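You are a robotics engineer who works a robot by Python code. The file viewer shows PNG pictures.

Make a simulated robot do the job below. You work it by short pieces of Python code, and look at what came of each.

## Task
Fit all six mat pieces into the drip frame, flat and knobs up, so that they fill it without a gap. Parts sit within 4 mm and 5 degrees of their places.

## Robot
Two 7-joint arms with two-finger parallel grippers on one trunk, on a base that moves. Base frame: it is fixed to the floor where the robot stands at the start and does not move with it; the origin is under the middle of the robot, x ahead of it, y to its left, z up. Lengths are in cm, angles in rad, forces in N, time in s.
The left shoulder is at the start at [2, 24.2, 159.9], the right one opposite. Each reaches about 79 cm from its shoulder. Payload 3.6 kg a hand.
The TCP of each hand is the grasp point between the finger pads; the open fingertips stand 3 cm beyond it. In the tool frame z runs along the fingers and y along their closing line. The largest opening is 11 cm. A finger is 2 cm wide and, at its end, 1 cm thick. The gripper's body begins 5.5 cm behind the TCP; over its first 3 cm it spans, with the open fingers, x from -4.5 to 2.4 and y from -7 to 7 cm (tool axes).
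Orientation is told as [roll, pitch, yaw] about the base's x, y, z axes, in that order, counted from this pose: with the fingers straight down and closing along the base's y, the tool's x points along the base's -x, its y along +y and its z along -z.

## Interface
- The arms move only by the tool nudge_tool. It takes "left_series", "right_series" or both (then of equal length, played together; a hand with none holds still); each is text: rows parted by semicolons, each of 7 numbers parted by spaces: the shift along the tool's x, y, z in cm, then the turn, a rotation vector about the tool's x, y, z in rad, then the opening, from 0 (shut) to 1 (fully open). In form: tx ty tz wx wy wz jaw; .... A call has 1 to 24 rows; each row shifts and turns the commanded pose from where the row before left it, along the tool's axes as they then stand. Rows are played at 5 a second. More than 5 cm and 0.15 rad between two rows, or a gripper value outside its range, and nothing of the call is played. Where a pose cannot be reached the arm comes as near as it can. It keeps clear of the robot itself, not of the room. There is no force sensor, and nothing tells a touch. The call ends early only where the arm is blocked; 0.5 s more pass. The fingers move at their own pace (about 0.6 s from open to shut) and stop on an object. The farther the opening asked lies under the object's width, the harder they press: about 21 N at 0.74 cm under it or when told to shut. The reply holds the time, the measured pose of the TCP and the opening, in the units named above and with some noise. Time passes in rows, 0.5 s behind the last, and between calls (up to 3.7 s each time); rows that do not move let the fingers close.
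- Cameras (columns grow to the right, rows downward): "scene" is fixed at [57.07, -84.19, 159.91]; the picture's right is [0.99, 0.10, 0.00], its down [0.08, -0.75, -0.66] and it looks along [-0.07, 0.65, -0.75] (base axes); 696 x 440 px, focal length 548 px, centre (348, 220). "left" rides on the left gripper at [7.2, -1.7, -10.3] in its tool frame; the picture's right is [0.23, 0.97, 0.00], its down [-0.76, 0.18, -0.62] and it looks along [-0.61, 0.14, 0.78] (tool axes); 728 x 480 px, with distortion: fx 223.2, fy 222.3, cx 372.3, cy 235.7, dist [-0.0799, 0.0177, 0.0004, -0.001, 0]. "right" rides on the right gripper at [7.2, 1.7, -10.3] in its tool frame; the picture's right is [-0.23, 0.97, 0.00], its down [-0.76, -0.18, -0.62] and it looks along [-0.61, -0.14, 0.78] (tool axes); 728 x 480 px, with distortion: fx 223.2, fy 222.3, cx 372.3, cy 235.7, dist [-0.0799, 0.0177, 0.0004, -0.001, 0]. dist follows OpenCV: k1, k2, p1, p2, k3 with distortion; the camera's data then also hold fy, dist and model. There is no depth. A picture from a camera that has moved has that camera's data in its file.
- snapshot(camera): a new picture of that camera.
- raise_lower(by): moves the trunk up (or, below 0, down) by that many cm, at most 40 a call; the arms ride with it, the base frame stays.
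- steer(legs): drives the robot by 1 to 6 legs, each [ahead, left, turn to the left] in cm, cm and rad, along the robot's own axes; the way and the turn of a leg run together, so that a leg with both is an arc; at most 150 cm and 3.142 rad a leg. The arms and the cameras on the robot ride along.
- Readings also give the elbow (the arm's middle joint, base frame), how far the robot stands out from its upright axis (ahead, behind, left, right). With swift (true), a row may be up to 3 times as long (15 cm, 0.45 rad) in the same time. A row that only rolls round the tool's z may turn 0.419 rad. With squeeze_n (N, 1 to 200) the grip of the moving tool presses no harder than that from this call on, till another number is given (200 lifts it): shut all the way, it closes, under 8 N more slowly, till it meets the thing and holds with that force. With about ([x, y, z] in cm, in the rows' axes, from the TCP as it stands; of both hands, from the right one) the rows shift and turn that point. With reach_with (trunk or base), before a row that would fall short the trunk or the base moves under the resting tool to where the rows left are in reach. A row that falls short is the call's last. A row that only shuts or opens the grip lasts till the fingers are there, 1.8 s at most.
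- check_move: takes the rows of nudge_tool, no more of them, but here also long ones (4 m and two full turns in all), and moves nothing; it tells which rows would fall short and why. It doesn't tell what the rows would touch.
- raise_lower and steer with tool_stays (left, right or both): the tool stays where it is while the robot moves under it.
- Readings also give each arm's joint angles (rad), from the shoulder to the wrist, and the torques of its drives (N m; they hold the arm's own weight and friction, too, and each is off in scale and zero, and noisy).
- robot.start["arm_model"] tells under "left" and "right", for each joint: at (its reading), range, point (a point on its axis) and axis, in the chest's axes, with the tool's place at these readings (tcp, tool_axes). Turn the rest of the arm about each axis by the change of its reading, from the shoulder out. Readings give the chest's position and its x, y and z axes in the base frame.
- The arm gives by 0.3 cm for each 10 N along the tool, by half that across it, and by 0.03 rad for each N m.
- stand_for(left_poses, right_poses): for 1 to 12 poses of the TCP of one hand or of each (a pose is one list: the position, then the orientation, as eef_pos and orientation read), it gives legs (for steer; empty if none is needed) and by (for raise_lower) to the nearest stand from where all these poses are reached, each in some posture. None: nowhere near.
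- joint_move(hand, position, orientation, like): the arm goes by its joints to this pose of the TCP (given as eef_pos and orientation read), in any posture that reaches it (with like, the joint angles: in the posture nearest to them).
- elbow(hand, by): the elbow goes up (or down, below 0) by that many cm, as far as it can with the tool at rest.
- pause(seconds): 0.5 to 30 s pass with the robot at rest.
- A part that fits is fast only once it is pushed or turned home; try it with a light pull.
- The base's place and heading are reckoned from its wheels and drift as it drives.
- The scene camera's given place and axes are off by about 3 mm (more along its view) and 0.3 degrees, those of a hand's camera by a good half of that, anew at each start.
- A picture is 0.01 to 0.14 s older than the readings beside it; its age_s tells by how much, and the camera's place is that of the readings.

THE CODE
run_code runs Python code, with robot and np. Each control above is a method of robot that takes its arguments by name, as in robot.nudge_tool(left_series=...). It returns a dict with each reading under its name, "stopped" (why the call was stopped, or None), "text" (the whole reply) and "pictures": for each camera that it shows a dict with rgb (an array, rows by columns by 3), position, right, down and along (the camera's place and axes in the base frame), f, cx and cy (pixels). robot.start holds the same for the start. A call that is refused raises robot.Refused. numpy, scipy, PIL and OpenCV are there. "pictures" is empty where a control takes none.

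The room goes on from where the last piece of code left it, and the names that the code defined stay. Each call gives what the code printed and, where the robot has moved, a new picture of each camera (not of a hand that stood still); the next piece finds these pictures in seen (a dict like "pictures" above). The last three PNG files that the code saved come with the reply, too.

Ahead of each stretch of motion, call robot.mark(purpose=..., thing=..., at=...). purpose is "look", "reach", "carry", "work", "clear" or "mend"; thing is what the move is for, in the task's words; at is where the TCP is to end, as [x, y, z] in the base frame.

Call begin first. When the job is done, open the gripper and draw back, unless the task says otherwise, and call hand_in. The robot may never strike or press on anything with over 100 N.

Request:
begin()

```text
The code runs in /workdir/runs/start0.
time_s: 0.0
left_eef_pos: [28.54, 2.77, 115.12]
left_orientation: [0.0, 0.0, -0.001]
left_finger_gap: 11.03
left_joint angles: [0.056, -0.063, -0.67, 1.768, 0.859, -2.347, 1.543]
left_joint torques: [5.87, -3.78, -0.18, 4.22, 0.05, 0.02, 0.01]
left_elbow: [6.15, 20.27, 129.35]
right_eef_pos: [42.69, -37.68, 115.93]
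right_orientation: [0.0, -0.001, -0.001]
right_finger_gap: 11.01
right_joint angles: [0.744, 0.911, -1.134, 1.407, 1.56, -1.489, 0.888]
right_joint torques: [11.04, 6.16, 4.46, 2.81, 0.09, -0.25, 0.14]
right_elbow: [17.46, -46.94, 145.23]
trunk travel left (down, up): [-71.2, 5.1]
robot x, y, heading: [-0.52, 0.3, 0.002]
stands out: [48.6, 27.0, 30.3, 54.4]
chest position: [0.19, 0.02, 159.89]
chest axes: [[1.0, 0.0, -0.0011], [0.0, 1.0, 0.0002], [0.0011, -0.0002, 1.0]]
at 0 s; pictures: scene, right, left
```

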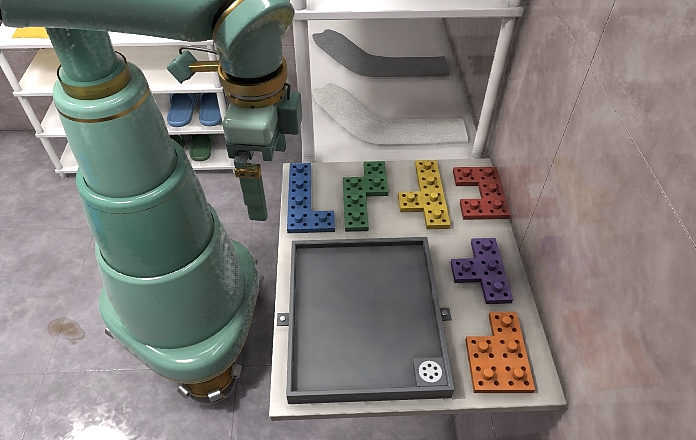

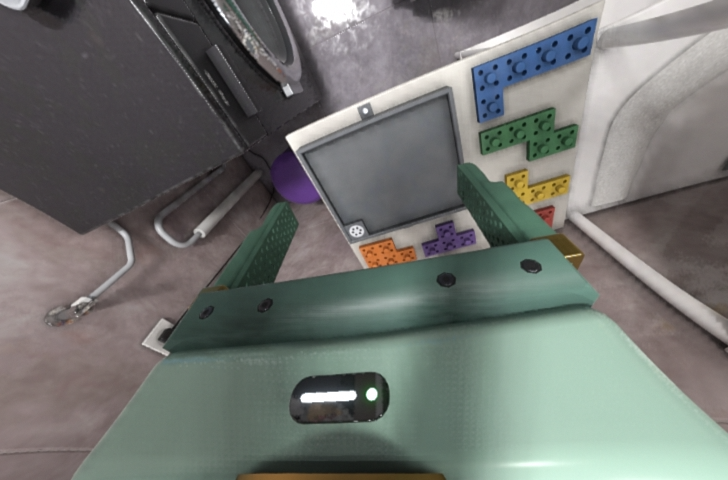

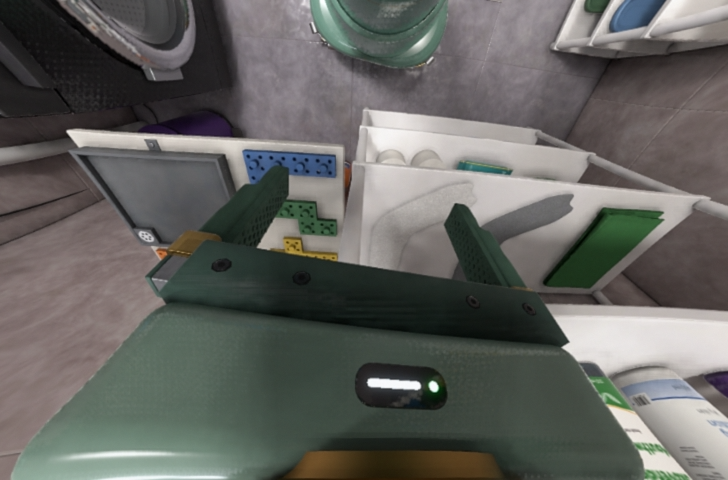

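```python
from PIL import Image
import cv2, json
S=robot.start
print(S.keys())
for k,v in S['pictures'].items():
    print(k,{a:(b if a!='rgb' else b.shape) for a,b in v.items()})
print(S['arm_model'])
print(S['text'])
im=Image.fromarray(S['pictures']['scene']['rgb'])
im.save('scene0.png')
im.crop((260,145,580,430)).resize((1600,1425),Image.LANCZOS).save('z.png')
im=Image.fromarray(S['pictures']['right']['rgb'])
im.crop((280,0,620,280)).resize((1360,1120),Image.LANCZOS).save('z2.png')
```

```text
dict_keys(['stopped', 'text', 'time_s', 'left_eef_pos', 'left_orientation', 'left_finger_gap', 'left_joint angles', 'left_joint torques', 'left_elbow', 'right_eef_pos', 'right_orientation', 'right_finger_gap', 'right_joint angles', 'right_joint torques', 'right_elbow', 'trunk travel left (down, up)', 'robot x, y, heading', 'stands out', 'chest position', 'chest axes', 'pictures', 'arm_model'])
scene {'position': array([ 57.07, -84.19, 159.91]), 'right': array([0.9949, 0.1006, 0.    ]), 'down': array([ 0.0757, -0.7491, -0.6581]), 'along': array([-0.0662,  0.6547, -0.7529]), 'f': 547.9, 'cx': 348.0, 'cy': 220.0, 'age_s': 0.083, 'rgb': (440, 696, 3)}
right {'position': array([ 35.39, -36.  , 126.29]), 'right': array([ 2.256e-01,  9.742e-01, -5.000e-04]), 'down': array([ 0.7624, -0.1763,  0.6227]), 'along': array([ 0.6066, -0.1409, -0.7825]), 'f': 223.2, 'cx': 372.3, 'cy': 235.7, 'fy': 222.3, 'dist': array([-0.0799,  0.0177,  0.0004, -0.001 ,  0.    ]), 'model': 'radial', 'age_s': 0.045, 'rgb': (480, 728, 3)}
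left {'position': array([ 21.02,   1.06, 125.47]), 'right': array([-2.281e-01,  9.736e-01, -4.000e-04]), 'down': array([0.762 , 0.1788, 0.6223]), 'along': array([ 0.6061,  0.1416, -0.7827]), 'f': 223.2, 'cx': 372.3, 'cy': 235.7, 'fy': 222.3, 'dist': array([-0.0799,  0.0177,  0.0004, -0.001 ,  0.    ]), 'model': 'radial', 'age_s': 0.038, 'rgb': (480, 728, 3)}
{'left': {'at': [0.0562, -0.06213, -0.6709, 1.76819, 0.8587, -2.34799, 1.54252], 'range': [[-1.15192, 2.96706], [-0.40143, 2.56563], [-2.56563, 2.56563], [0.03491, 2.51327], [-2.86234, 2.86234], [-2.86234, 2.86234], [-3.00197, 3.00197]], 'point': [[1.95, 17.4, 0.02], [1.95, 24.2, 0.02], [2.48, 23.62, -9.31], [5.98, 20.45, -30.83], [13.54, 14.42, -31.08], [28.3, 2.75, -25.67], [28.3, 2.75, -31.17]], 'axis': [[0.0, -1.0, 0.0002], [0.9984, 0.0, 0.0564], [-0.0563, 0.0622, 0.9965], [-0.6234, -0.7818, 0.0136], [-0.7537, 0.5962, -0.2765], [-0.8661, -0.0244, 0.4992], [-0.0011, 0.0001, 1.0]], 'slides': [False, False, False, False, False, False, False], 'tcp': [28.32, 2.75, -44.67], 'tool_axes': [[-1.0, 0.0, -0.0011], [0.0, 1.0, -0.0001], [0.0011, -0.0001, -1.0]]}, 'right': {'at': [0.74421, 0.91106, -1.13464, 1.40691, 1.56067, -1.48911, 0.88837], 'range': [[-1.15192, 2.96706], [-0.40143, 2.56563], [-2.56563, 2.56563], [0.03491, 2.51327], [-2.86234, 2.86234], [-2.86234, 2.86234], [-3.00197, 3.00197]], 'point': [[1.95, -17.34, 0.03], [1.95, -24.14, 0.03], [5.84, -31.54, -4.19], [17.23, -47.18, -14.73], [25.91, -45.85, -18.78], [42.62, -37.64, -24.87], [42.62, -37.65, -30.37]], 'axis': [[0.0, -1.0, 0.0002], [-0.7354, -0.0001, -0.6776], [0.4153, -0.7902, -0.4506], [0.4404, -0.2588, 0.8597], [0.8531, 0.4191, -0.3109], [0.6729, -0.5462, -0.4989], [0.0011, -0.001, -1.0]], 'slides': [False, False, False, False, False, False, False], 'tcp':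 [42.64, -37.66, -43.87], 'tool_axes': [[-1.0, -0.0005, -0.0011], [-0.0005, 1.0, -0.001], [0.0011, -0.001, -1.0]]}}
time_s: 0.0
left_eef_pos: [28.54, 2.77, 115.12]
left_orientation: [0.0, 0.0, -0.001]
left_finger_gap: 11.03
left_joint angles: [0.056, -0.063, -0.67, 1.768, 0.859, -2.347, 1.543]
left_joint torques: [5.87, -3.78, -0.18, 4.22, 0.05, 0.02, 0.01]
left_elbow: [6.15, 20.27, 129.35]
right_eef_pos: [42.69, -37.68, 115.93]
right_orientation: [0.0, -0.001, -0.001]
right_finger_gap: 11.01
right_joint angles: [0.744, 0.911, -1.134, 1.407, 1.56, -1.489, 0.888]
right_joint torques: [11.04, 6.16, 4.46, 2.81, 0.09, -0.25, 0.14]
right_elbow: [17.46, -46.94, 145.23]
trunk travel left (down, up): [-71.2, 5.1]
robot x, y, heading: [-0.52, 0.3, 0.002]
stands out: [48.6, 27.0, 30.3, 54.4]
chest position: [0.19, 0.02, 159.89]
chest axes: [[1.0, 0.0, -0.0011], [0.0, 1.0, 0.0002], [0.0011, -0.0002, 1.0]]
at 0 s; pictures: scene0.png, z.png, z2.png
```

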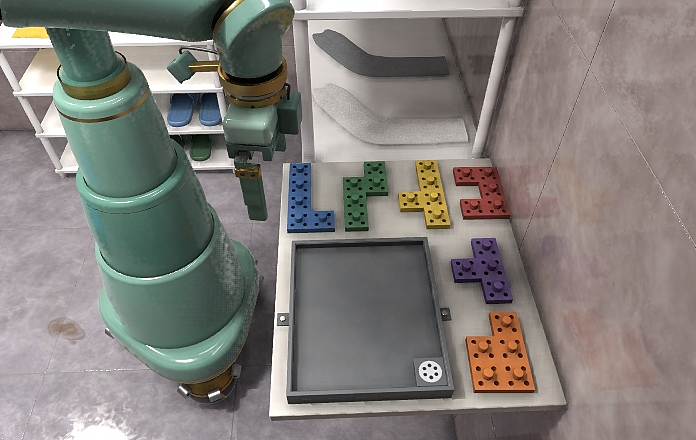

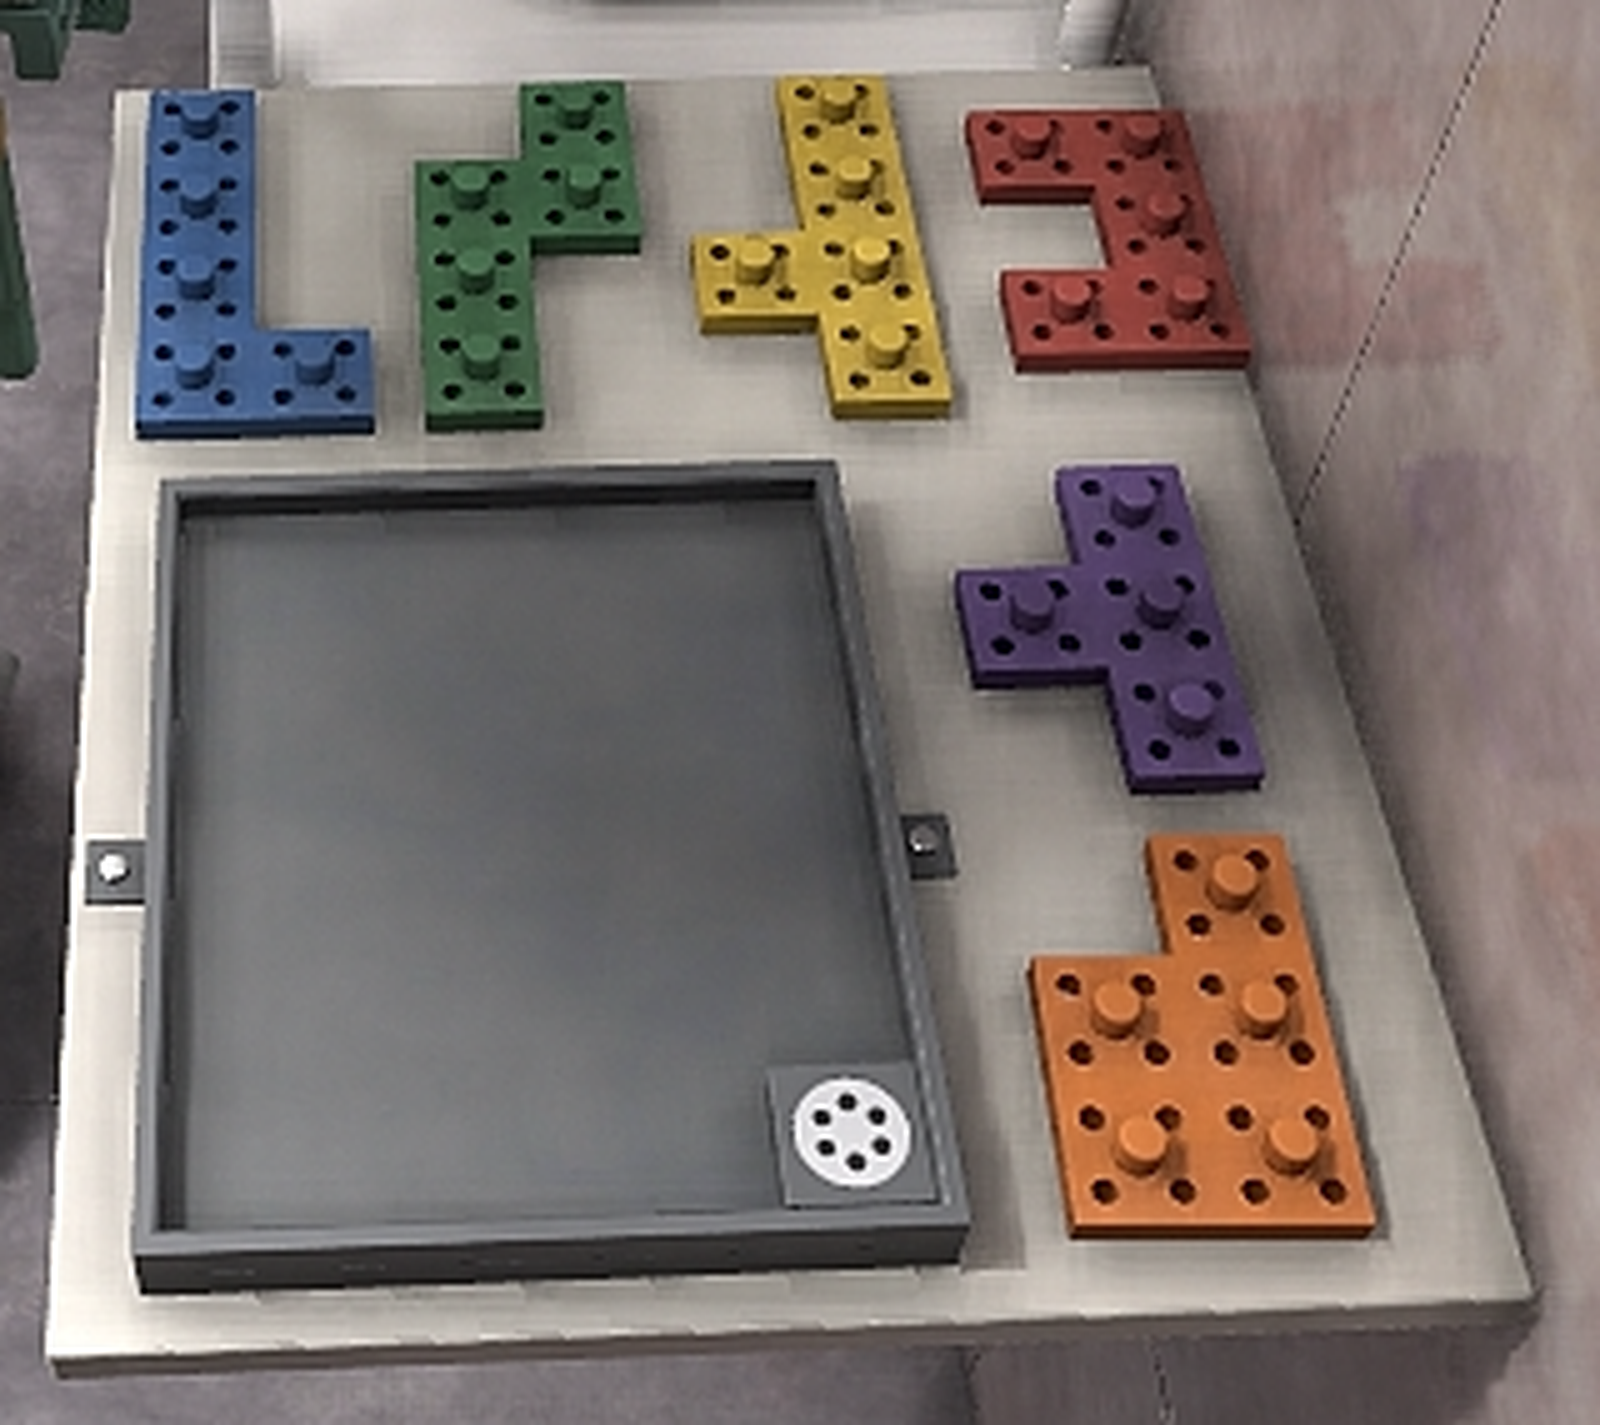

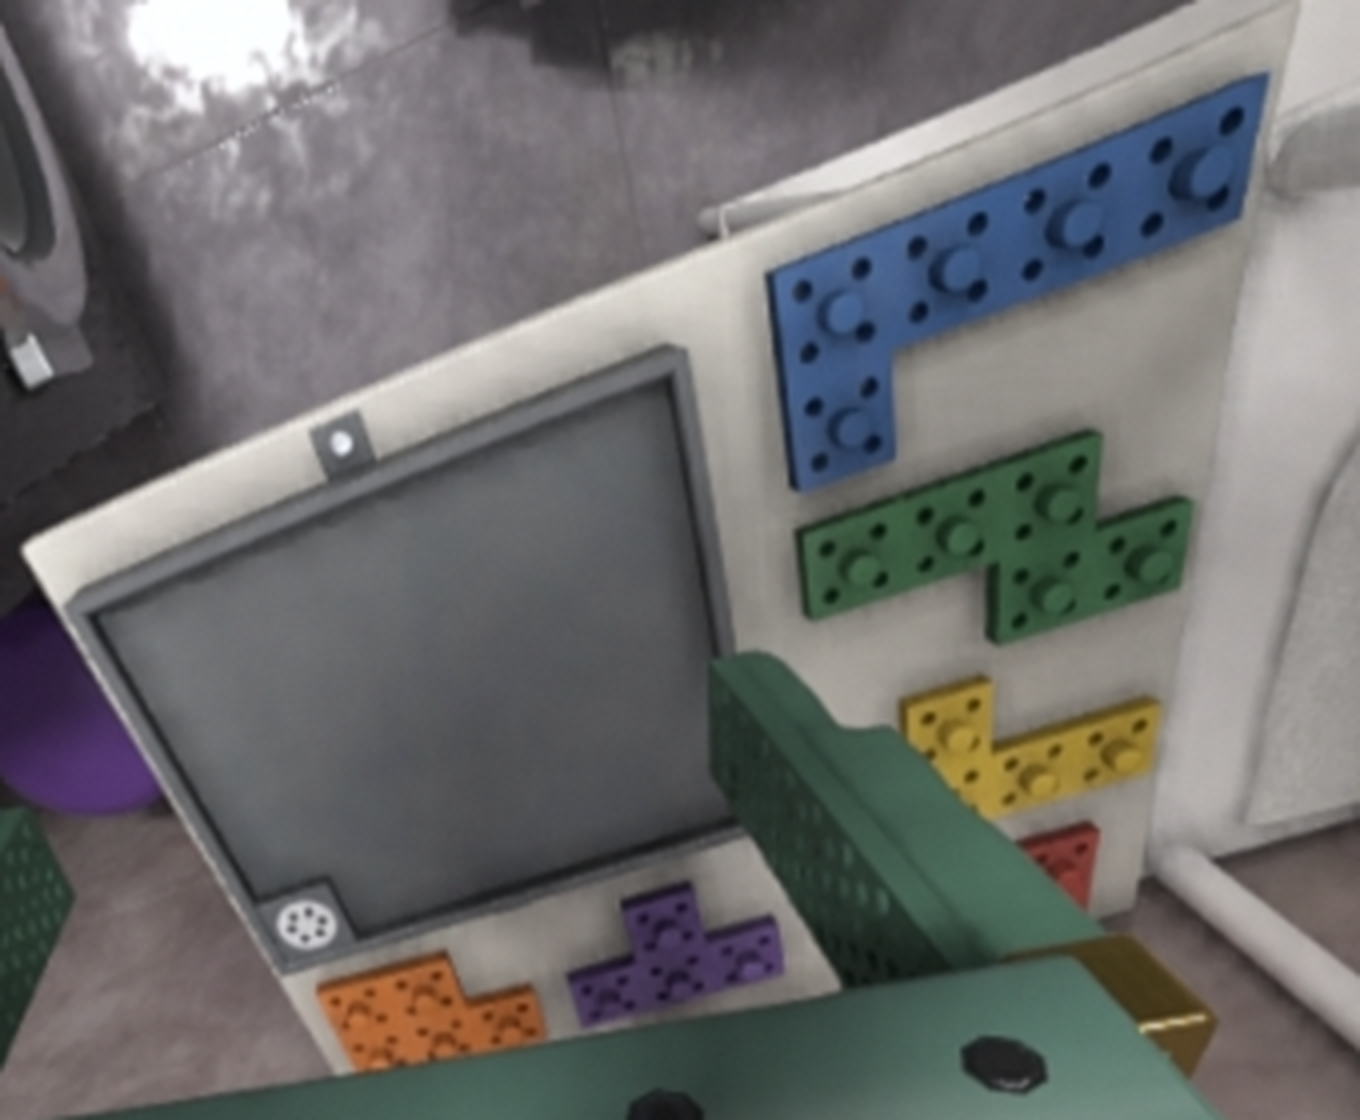

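```python
def ray(cam,uv):
    uv=np.atleast_2d(np.array(uv,float))
    if 'dist' in cam:
        K=np.array([[cam['f'],0,cam['cx']],[0,cam['fy'],cam['cy']],[0,0,1.]])
        n=cv2.undistortPointsIter(uv.reshape(-1,1,2),K,np.array(cam['dist']),None,None,(3,100,1e-10)).reshape(-1,2)
    else:
        n=(uv-[cam['cx'],cam['cy']])/cam['f']
    d=n[:,:1]*cam['right']+n[:,1:]*cam['down']+cam['along']
    return d/np.linalg.norm(d,axis=1,keepdims=True)
def proj(cam,P):
    P=np.atleast_2d(np.array(P,float))-cam['position']
    x=P@cam['right'];y=P@cam['down'];z=P@cam['along']
    x=x/z;y=y/z
    if 'dist' in cam:
        k1,k2,p1,p2,k3=cam['dist'];r2=x*x+y*y
        c=1+k1*r2+k2*r2*r2+k3*r2**3
        xd=x*c+2*p1*x*y+p2*(r2+2*x*x);yd=y*c+p1*(r2+2*y*y)+2*p2*x*y
        return np.c_[cam['f']*xd+cam['cx'],cam['fy']*yd+cam['cy']]
    return np.c_[cam['f']*x+cam['cx'],cam['f']*y+cam['cy']]
def onz(cam,uv,z):
    d=ray(cam,uv);t=(z-cam['position'][2])/d[:,2]
    return cam['position']+d*t[:,None]
def tri(obs):
    A=np.zeros((3,3));b=np.zeros(3)
    for cam,uv in obs:
        d=ray(cam,uv)[0];M=np.eye(3)-np.outer(d,d);A+=M;b+=M@cam['position']
    p=np.linalg.solve(A,b)
    return p,[np.round(proj(c,p)[0]-uv,2) for c,uv in obs]
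sc=S['pictures']['scene'];rc=S['pictures']['right'];lc=S['pictures']['left']
zs=lambda x,y:np.array([260+x/5-0.5,145+y/5-.5])
zr=lambda x,y:np.array([280+x/4-0.5,y/4-.5])
pairs=[((162,398),(802,291)),((224,396),(809,351)),((283,396),(814,406)),((346,394),(819,461)),((173,108),(1231,119)),((171,148),(1161,150)),((453,390),(828,548)),((515,388),(830,595)),((852,1132),(306,924)),((114,867),(341,442)),((601,99),(1169,528)),((720,251),(973,705))]
for a,b in pairs:
    print(tri([(sc,zs(*a)),(rc,zr(*b))]))
Image.fromarray(lc['rgb']).crop((60,110,380,290)).resize((1600,900),Image.LANCZOS).save('z3.png')
```

```text
(array([ 39.84917698, -18.69609625,  82.1635125 ]), [array([-0.23,  0.17]), array([0.19, 0.24])])
(array([ 42.14547607, -18.31786533,  82.11739693]), [array([-0.17,  0.15]), array([0.15, 0.17])])
(array([ 44.35968324, -18.01659156,  82.05843596]), [array([-0.02,  0.04]), array([0.01, 0.02])])
(array([ 46.71033448, -17.71423042,  82.10595774]), [array([0.01, 0.01]), array([-0.02, -0.01])])
(array([37.43545037, -1.77114862, 81.03030405]), [array([ 0.17, -0.18]), array([-0.3, -0.2])])
(array([37.80974608, -4.34803426, 81.23817638]), [array([ 0.23, -0.22]), array([-0.35, -0.27])])
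(array([ 50.71559935, -17.15156687,  82.19774119]), [array([ 0.15, -0.14]), array([-0.18, -0.13])])
(array([ 53.01900647, -16.96009755,  82.34095995]), [array([ 0.08, -0.07]), array([-0.11, -0.07])])
(array([ 65.37159903, -46.85788643,  84.59198713]), [array([-0.22,  0.21]), array([0.13, 0.14])])
(array([ 41.56476893, -38.7291748 ,  82.01337446]), [array([-0.78,  0.33]), array([0.5 , 0.64])])
(array([54.99424142,  3.62722964, 77.73921641]), [array([-0.66,  1.3 ]), array([1.44, 0.66])])
(array([60.47951135, -8.94134509, 82.40221039]), [array([ 0.43, -0.73]), array([-0.73, -0.41])])
at 0 s; pictures: z3.png
```

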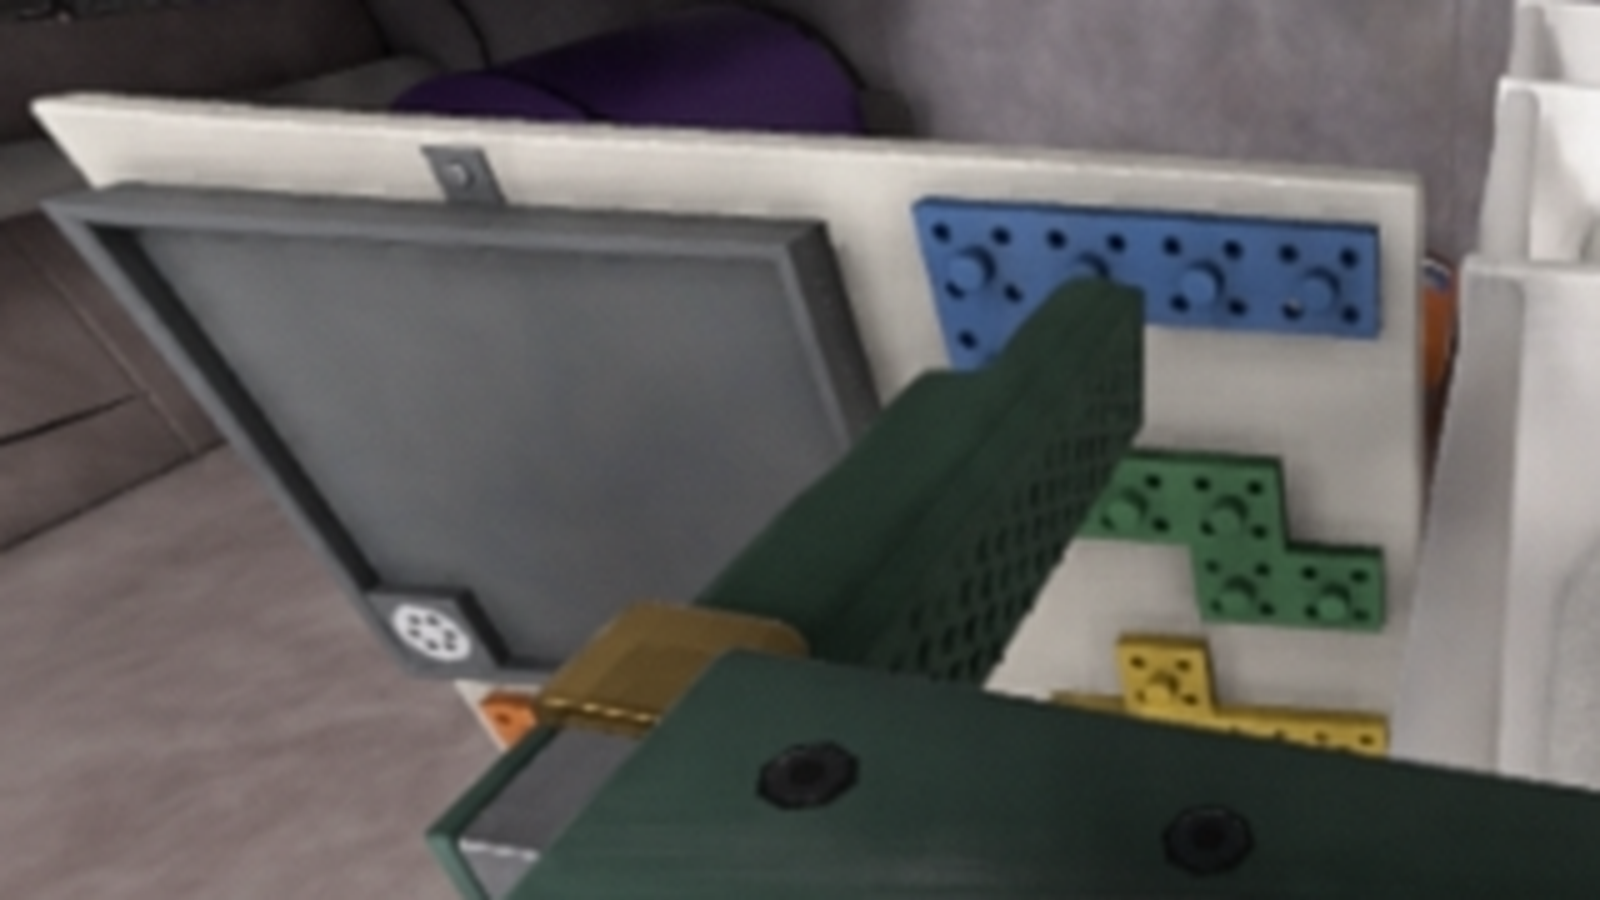

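```python
def avg(cam,n=6):
    ps=[robot.snapshot(camera=cam)['pictures'][cam] for _ in range(n)]
    c=dict(ps[0]);c['rgb']=np.mean([p['rgb'].astype(np.float32) for p in ps],0)
    for k in ('position','right','down','along'): c[k]=np.mean([p[k] for p in ps],0)
    return c
r=robot.snapshot(camera='scene');print(r['text'])
sc0=avg('scene');rc0=avg('right');lc0=avg('left')
for c in (sc0,rc0,lc0): print({k:c[k] for k in ('position','right','down','along')})
def ortho(cam,z,x0,x1,y0,y1,s=20):
    xs=np.arange(x0,x1,1/s)+.5/s;ys=np.arange(y1,y0,-1/s)-.5/s
    X,Y=np.meshgrid(xs,ys)
    uv=proj(cam,np.c_[X.ravel(),Y.ravel(),np.full(X.size,z)]).astype(np.float32)
    return cv2.remap(cam['rgb'].astype(np.float32),uv[:,0].reshape(X.shape),uv[:,1].reshape(X.shape),cv2.INTER_CUBIC)
def sv(a,n): Image.fromarray(np.clip(a,0,255).astype(np.uint8)).save(n)
sv(ortho(sc0,82.1,32,92,-58,8),'o1.png')
sv(ortho(rc0,82.1,32,92,-58,8),'o2.png')
sv(ortho(lc0,82.1,32,92,-58,8),'o3.png')
```

```text
taken
{'position': array([ 57.07, -84.19, 159.91]), 'right': array([0.9949, 0.1006, 0.    ]), 'down': array([ 0.0757, -0.7491, -0.6581]), 'along': array([-0.0662,  0.6547, -0.7529])}
{'position': array([ 35.39, -36.  , 126.29]), 'right': array([ 2.256e-01,  9.742e-01, -5.000e-04]), 'down': array([ 0.7624, -0.1763,  0.6227]), 'along': array([ 0.6066, -0.1409, -0.7825])}
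{'position': array([ 21.02,   1.06, 125.47]), 'right': array([-2.281e-01,  9.736e-01, -4.000e-04]), 'down': array([0.762 , 0.1788, 0.6223]), 'along': array([ 0.6061,  0.1416, -0.7827])}
at 0 s; pictures: o1.png, o2.png, o3.png
```

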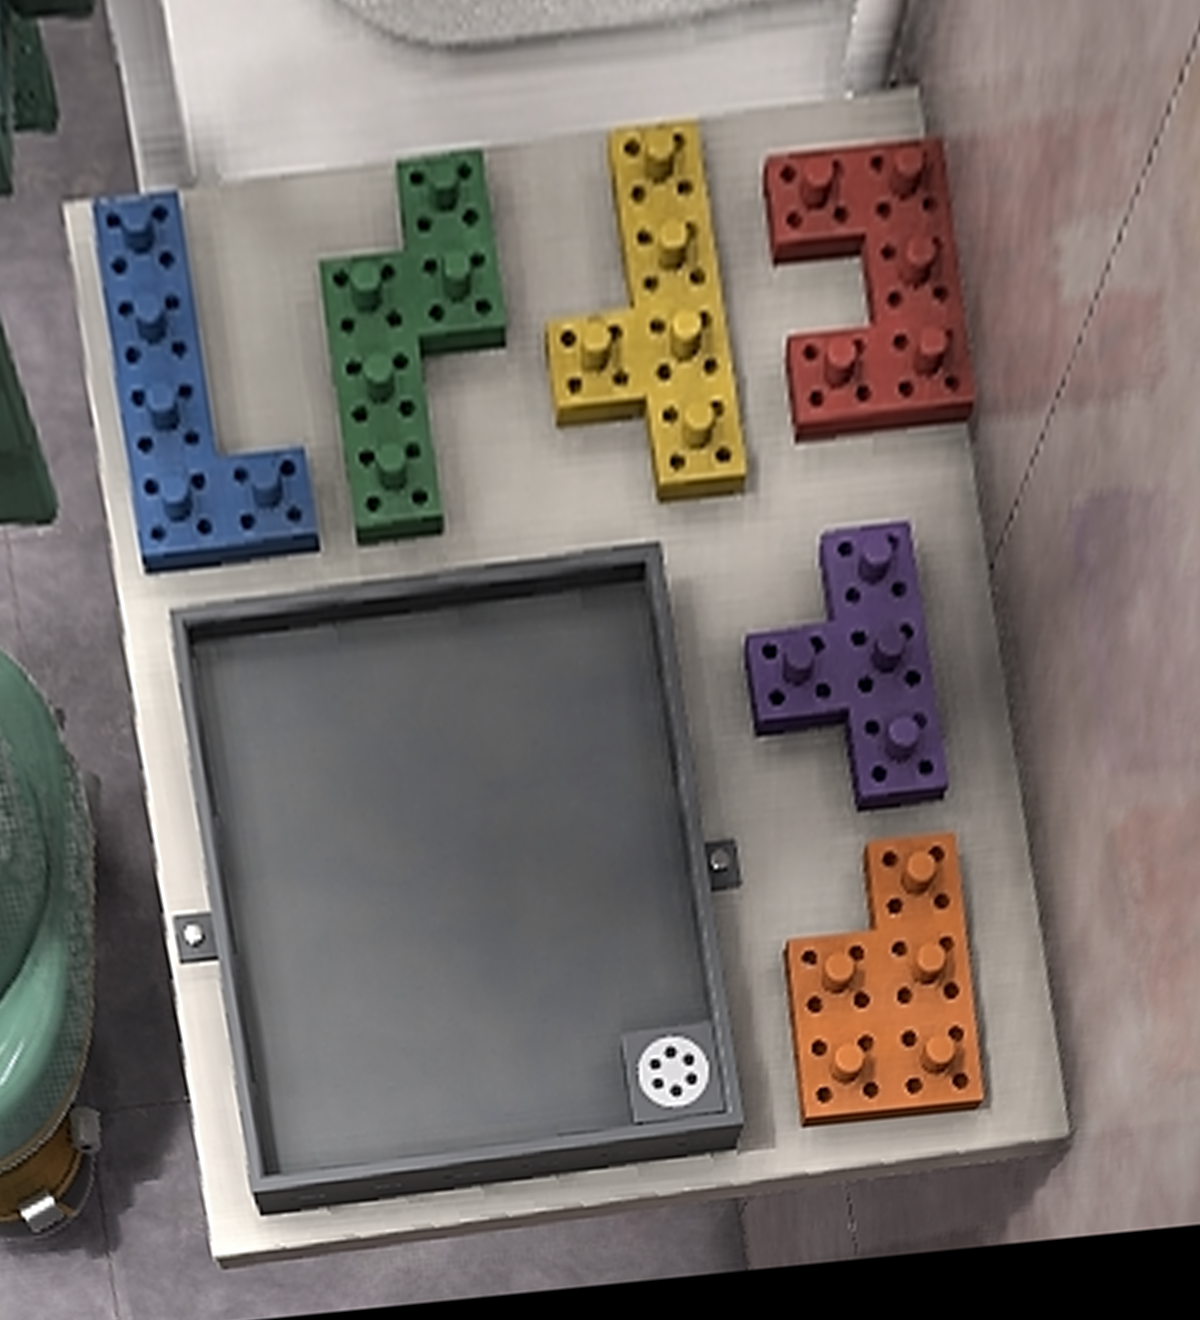

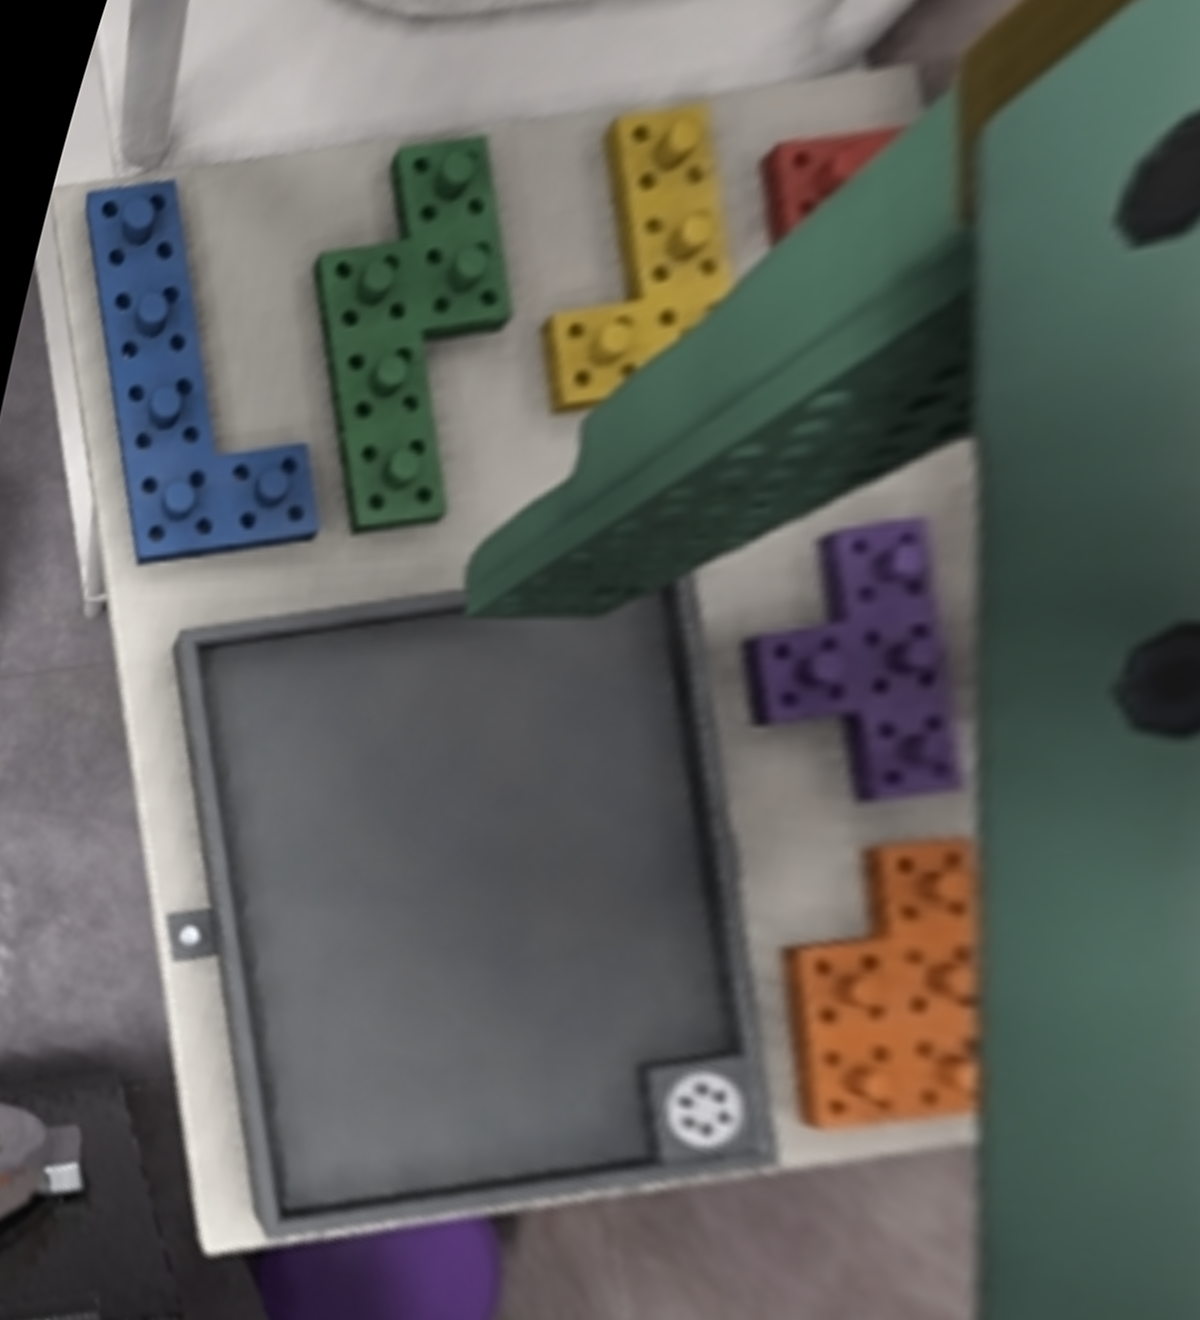

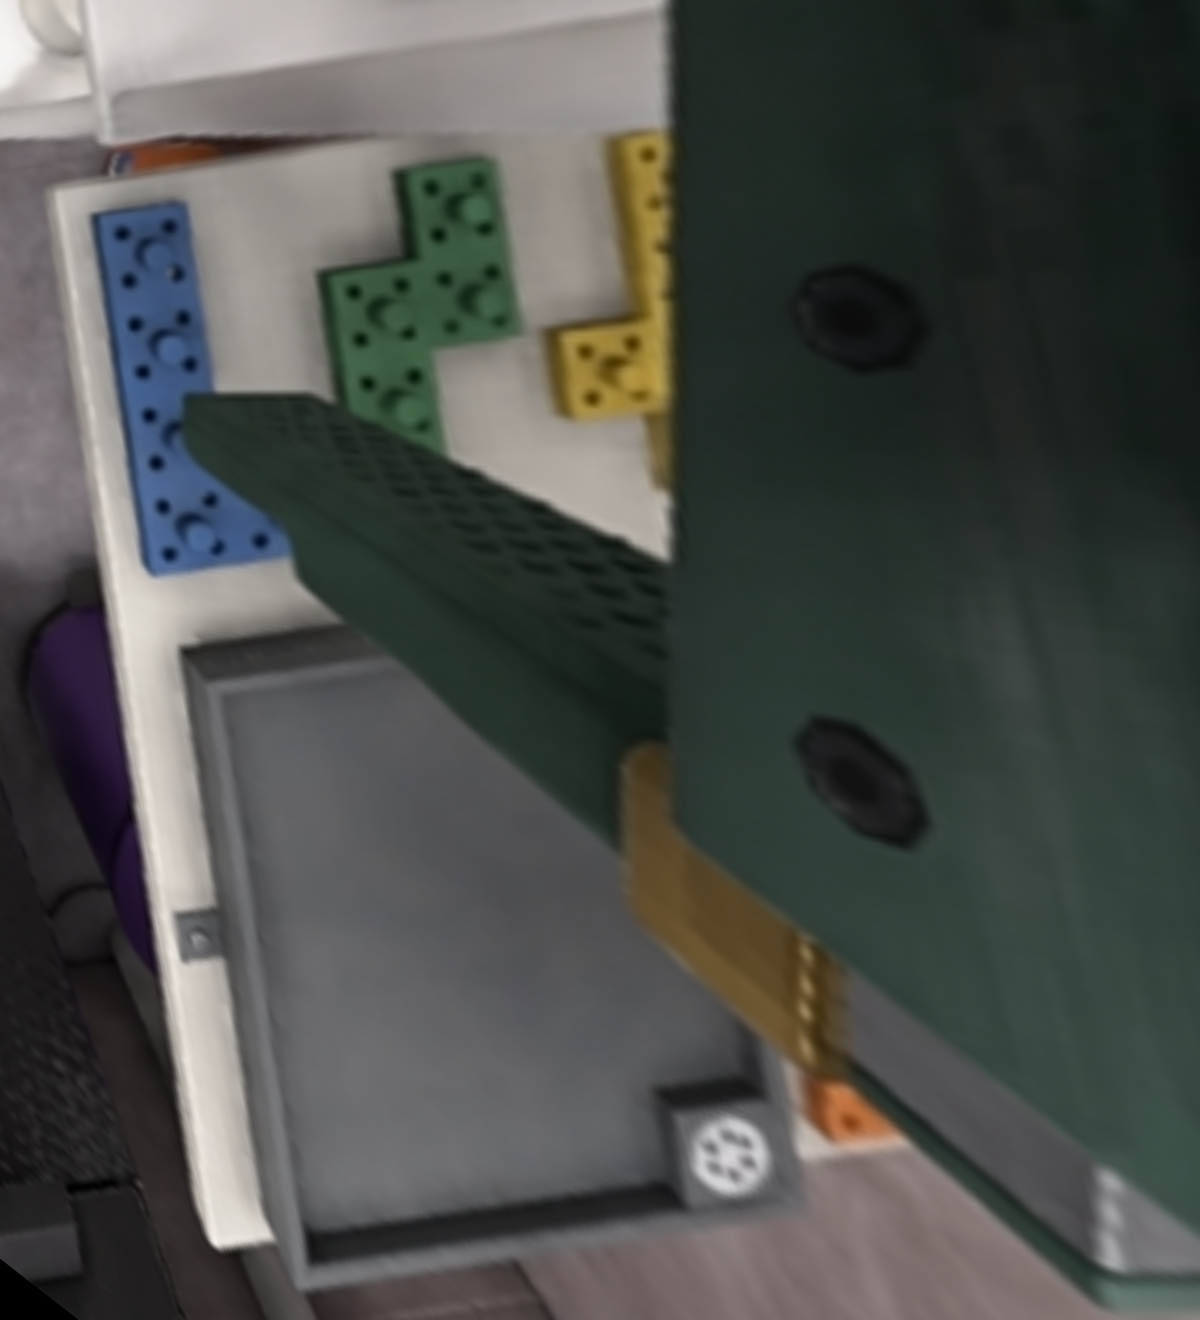

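```python
from scipy.optimize import least_squares
from scipy.spatial.transform import Rotation as Rot
cells={'blue':[(0,0),(1,0),(0,1),(0,2),(0,3)],'green':[(0,0),(0,1),(0,2),(1,2),(1,3)],'yellow':[(0,0),(0,1),(-1,1),(0,2),(0,3)],
'red':[(0,0),(1,0),(1,1),(1,2),(0,2)],'purple':[(0,0),(0,1),(0,2),(-1,1)],'orange':[(0,0),(1,0),(0,1),(1,1),(1,2)]}
o={'blue':(178,506),'green':(395,478),'yellow':(698,437),'red':(838,374),'purple':(899,748),'orange':(845,1069)}
pose={k:np.array([32+v[0]/20,8-v[1]/20,t]) for (k,v),t in zip(o.items(),[.135,.135,.14,.125,.14,.11])}
def R2(t): return np.array([[np.cos(t),-np.sin(t)],[np.sin(t),np.cos(t)]])
def holes_local(name,p,h):
    return np.array([(c[0]*p+sx*h,c[1]*p+sy*h) for c in cells[name] for sx in(-1,1) for sy in(-1,1)])
def w(ps,loc,z):
    loc=np.atleast_2d(loc);q=loc@R2(ps[2]).T+ps[:2]
    return np.c_[q,np.full(len(q),z)]
def patch(cam,P,r,s=20):
    g=np.arange(-r,r+1e-6,1/s);X,Y=np.meshgrid(g,g)
    uv=proj(cam,np.c_[X.ravel()+P[0],Y.ravel()+P[1],np.full(X.size,P[2])]).astype(np.float32)
    return cv2.remap(cam['rgb'].astype(np.float32).max(2),uv[:,0].reshape(X.shape),uv[:,1].reshape(X.shape),cv2.INTER_CUBIC),X,Y
def findhole(cam,P,search=0.6):
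    from scipy.ndimage import gaussian_filter
    P=np.array(P,float)
    a,X,Y=patch(cam,P,search+0.6)
    b=gaussian_filter(a,3.5)-gaussian_filter(a,9);b[np.hypot(X,Y)>search]=1e9
    i=np.argmin(b);P[0]+=X.ravel()[i];P[1]+=Y.ravel()[i]
    for _ in range(3):
        a,X,Y=patch(cam,P,0.75);rr=np.hypot(X,Y)
        ring=a[(rr>0.55)&(rr<0.7)];bg=np.median(ring);mn=a[rr<0.2].mean()
        wt=np.clip(bg-0.3*(bg-mn)-a,0,None)*(rr<0.55)
        if wt.sum()<=0: return None
        P[0]+=(wt*X).sum()/wt.sum();P[1]+=(wt*Y).sum()/wt.sum()
    return P,mn/bg,ring.std()/bg
def occluded(cam,P,knobs,kr=0.8,kh=1.4,m=0.4):
    d=cam['position']-P;d=d/d[2]
    for t in np.linspace(0,kh,6):
        if np.min(np.linalg.norm(knobs[:,:2]-(P+d*t)[:2],axis=1))<kr+m: return True
    return False
def detect(cam,name,ps,z,p=4.5,h=1.17,search=0.6,cr=0.62,sr=0.2):
    H=w(ps,holes_local(name,p,h),z);K=w(ps,np.array(cells[name])*p,z);out=[]
    for i,P in enumerate(H):
        uv=proj(cam,P)[0]
        if (P-cam['position'])@cam['along']<1 or not(5<uv[0]<cam['rgb'].shape[1]-5 and 5<uv[1]<cam['rgb'].shape[0]-5): continue
        if occluded(cam,P,K): continue
        f=findhole(cam,P,search)
        if f is None: continue
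        if f[1]<cr and f[2]<sr: out.append((i,proj(cam,f[0])[0],f[0]))
    return out
def fit2d(name,det,ps,p=4.5,h=1.17):
    L=holes_local(name,p,h)[[d[0] for d in det]];Q=np.array([d[2][:2] for d in det])
    r=least_squares(lambda x:(w(x,L,0)[:,:2]-Q).ravel(),ps,loss='soft_l1',f_scale=0.05)
    return r.x,np.linalg.norm(r.fun.reshape(-1,2),axis=1)
obs=[]
for n in cells:
    for it in range(2):
        d=detect(sc0,n,pose[n],82.1);pose[n],e=fit2d(n,d,pose[n])
    print(n,pose[n].round(3),len(d),e.round(2))
    obs+=[(0,n,i,uv) for (i,uv,_),ee in zip(d,e) if ee<0.25]
off={1:{'blue':(0,.25),'green':(.2,.35),'yellow':(.3,.4),'purple':(.7,-.1),'orange':(.7,-.5)},2:{'blue':(.6,-1),'green':(.8,-.8),'yellow':(.8,-.7)}}
for ci,cam in((1,rc0),(2,lc0)):
    for n,of in off[ci].items():
        ps=pose[n]+[*of,0]
        for it in range(2):
            d=detect(cam,n,ps,82.1,cr=0.72)
            if len(d)<2: break
            ps,e=fit2d(n,d,ps)
        if len(d)<2: continue
        print(ci,n,ps.round(3),len(d),e.round(2))
        obs+=[(ci,n,i,uv) for (i,uv,_),ee in zip(d,e) if ee<0.2]
for ci,cam in enumerate((sc0,rc0,lc0)):
    im=np.ascontiguousarray(np.clip(ortho(cam,82.1,32,92,-58,8),0,255).astype(np.uint8))
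    for c,n,i,uv in obs:
        if c==ci:
            P=onz(cam,uv,82.1)[0];cv2.circle(im,(int((P[0]-32)*20),int((8-P[1])*20)),3,(255,255,255),-1)
    sv(im,f'o{ci+1}.png')
```

```text
blue [ 40.892 -17.367   0.143] 14 [0.01 0.02 0.04 0.03 0.04 0.01 0.   0.01 0.02 0.03 0.04 0.02 0.04 0.02]
green [ 51.644 -15.874   0.143] 15 [0.01 0.02 0.   0.   0.01 0.01 0.02 0.01 0.02 0.01 0.02 0.02 0.04 0.04
 0.01]
yellow [ 66.82  -13.756   0.143] 15 [0.02 0.01 0.01 0.02 0.02 0.01 0.01 0.01 0.04 0.01 0.04 0.02 0.03 0.03
 0.02]
red [ 73.816 -10.649   0.125] 15 [0.03 0.01 0.02 0.04 0.03 0.02 0.01 0.03 0.02 0.03 0.   0.05 0.03 0.02
 0.03]
purple [ 76.941 -29.358   0.149] 12 [0.01 0.01 0.02 0.   0.01 0.03 0.02 0.02 0.04 0.02 0.01 0.02]
orange [ 74.234 -45.426   0.104] 14 [0.02 0.02 0.02 0.03 0.04 0.   0.03 0.01 0.01 0.01 0.02 0.01 0.01 0.01]
1 blue [ 40.837 -17.15    0.147] 15 [0.16 0.12 0.17 0.23 0.17 0.23 0.02 0.05 0.03 0.13 0.19 0.11 0.28 0.33
 0.26]
1 green [ 51.832 -15.474   0.141] 15 [0.29 0.22 0.28 0.15 0.1  0.13 0.06 0.07 0.04 0.07 0.09 0.08 0.15 0.2
 0.17]
1 yellow [ 67.304 -13.227   0.143] 9 [0.12 0.19 0.14 0.03 0.04 0.05 0.14 0.17 0.11]
1 purple [ 77.636 -29.384   0.144] 11 [0.15 0.15 0.04 0.03 0.06 0.12 0.13 0.17 0.06 0.08 0.1 ]
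1 orange [ 74.942 -45.927   0.103] 6 [0.14 0.04 0.01 0.04 0.06 0.2 ]
2 blue [ 41.496 -18.209   0.15 ] 12 [0.17 0.13 0.17 0.19 0.06 0.02 0.04 0.1  0.04 0.15 0.19 0.15]
2 green [ 52.378 -16.525   0.143] 11 [0.12 0.1  0.08 0.06 0.02 0.05 0.02 0.05 0.1  0.11 0.09]
2 yellow [ 67.746 -14.327   0.149] 4 [0.04 0.05 0.02 0.24]
at 0 s; pictures: o1.png, o2.png, o3.png
```

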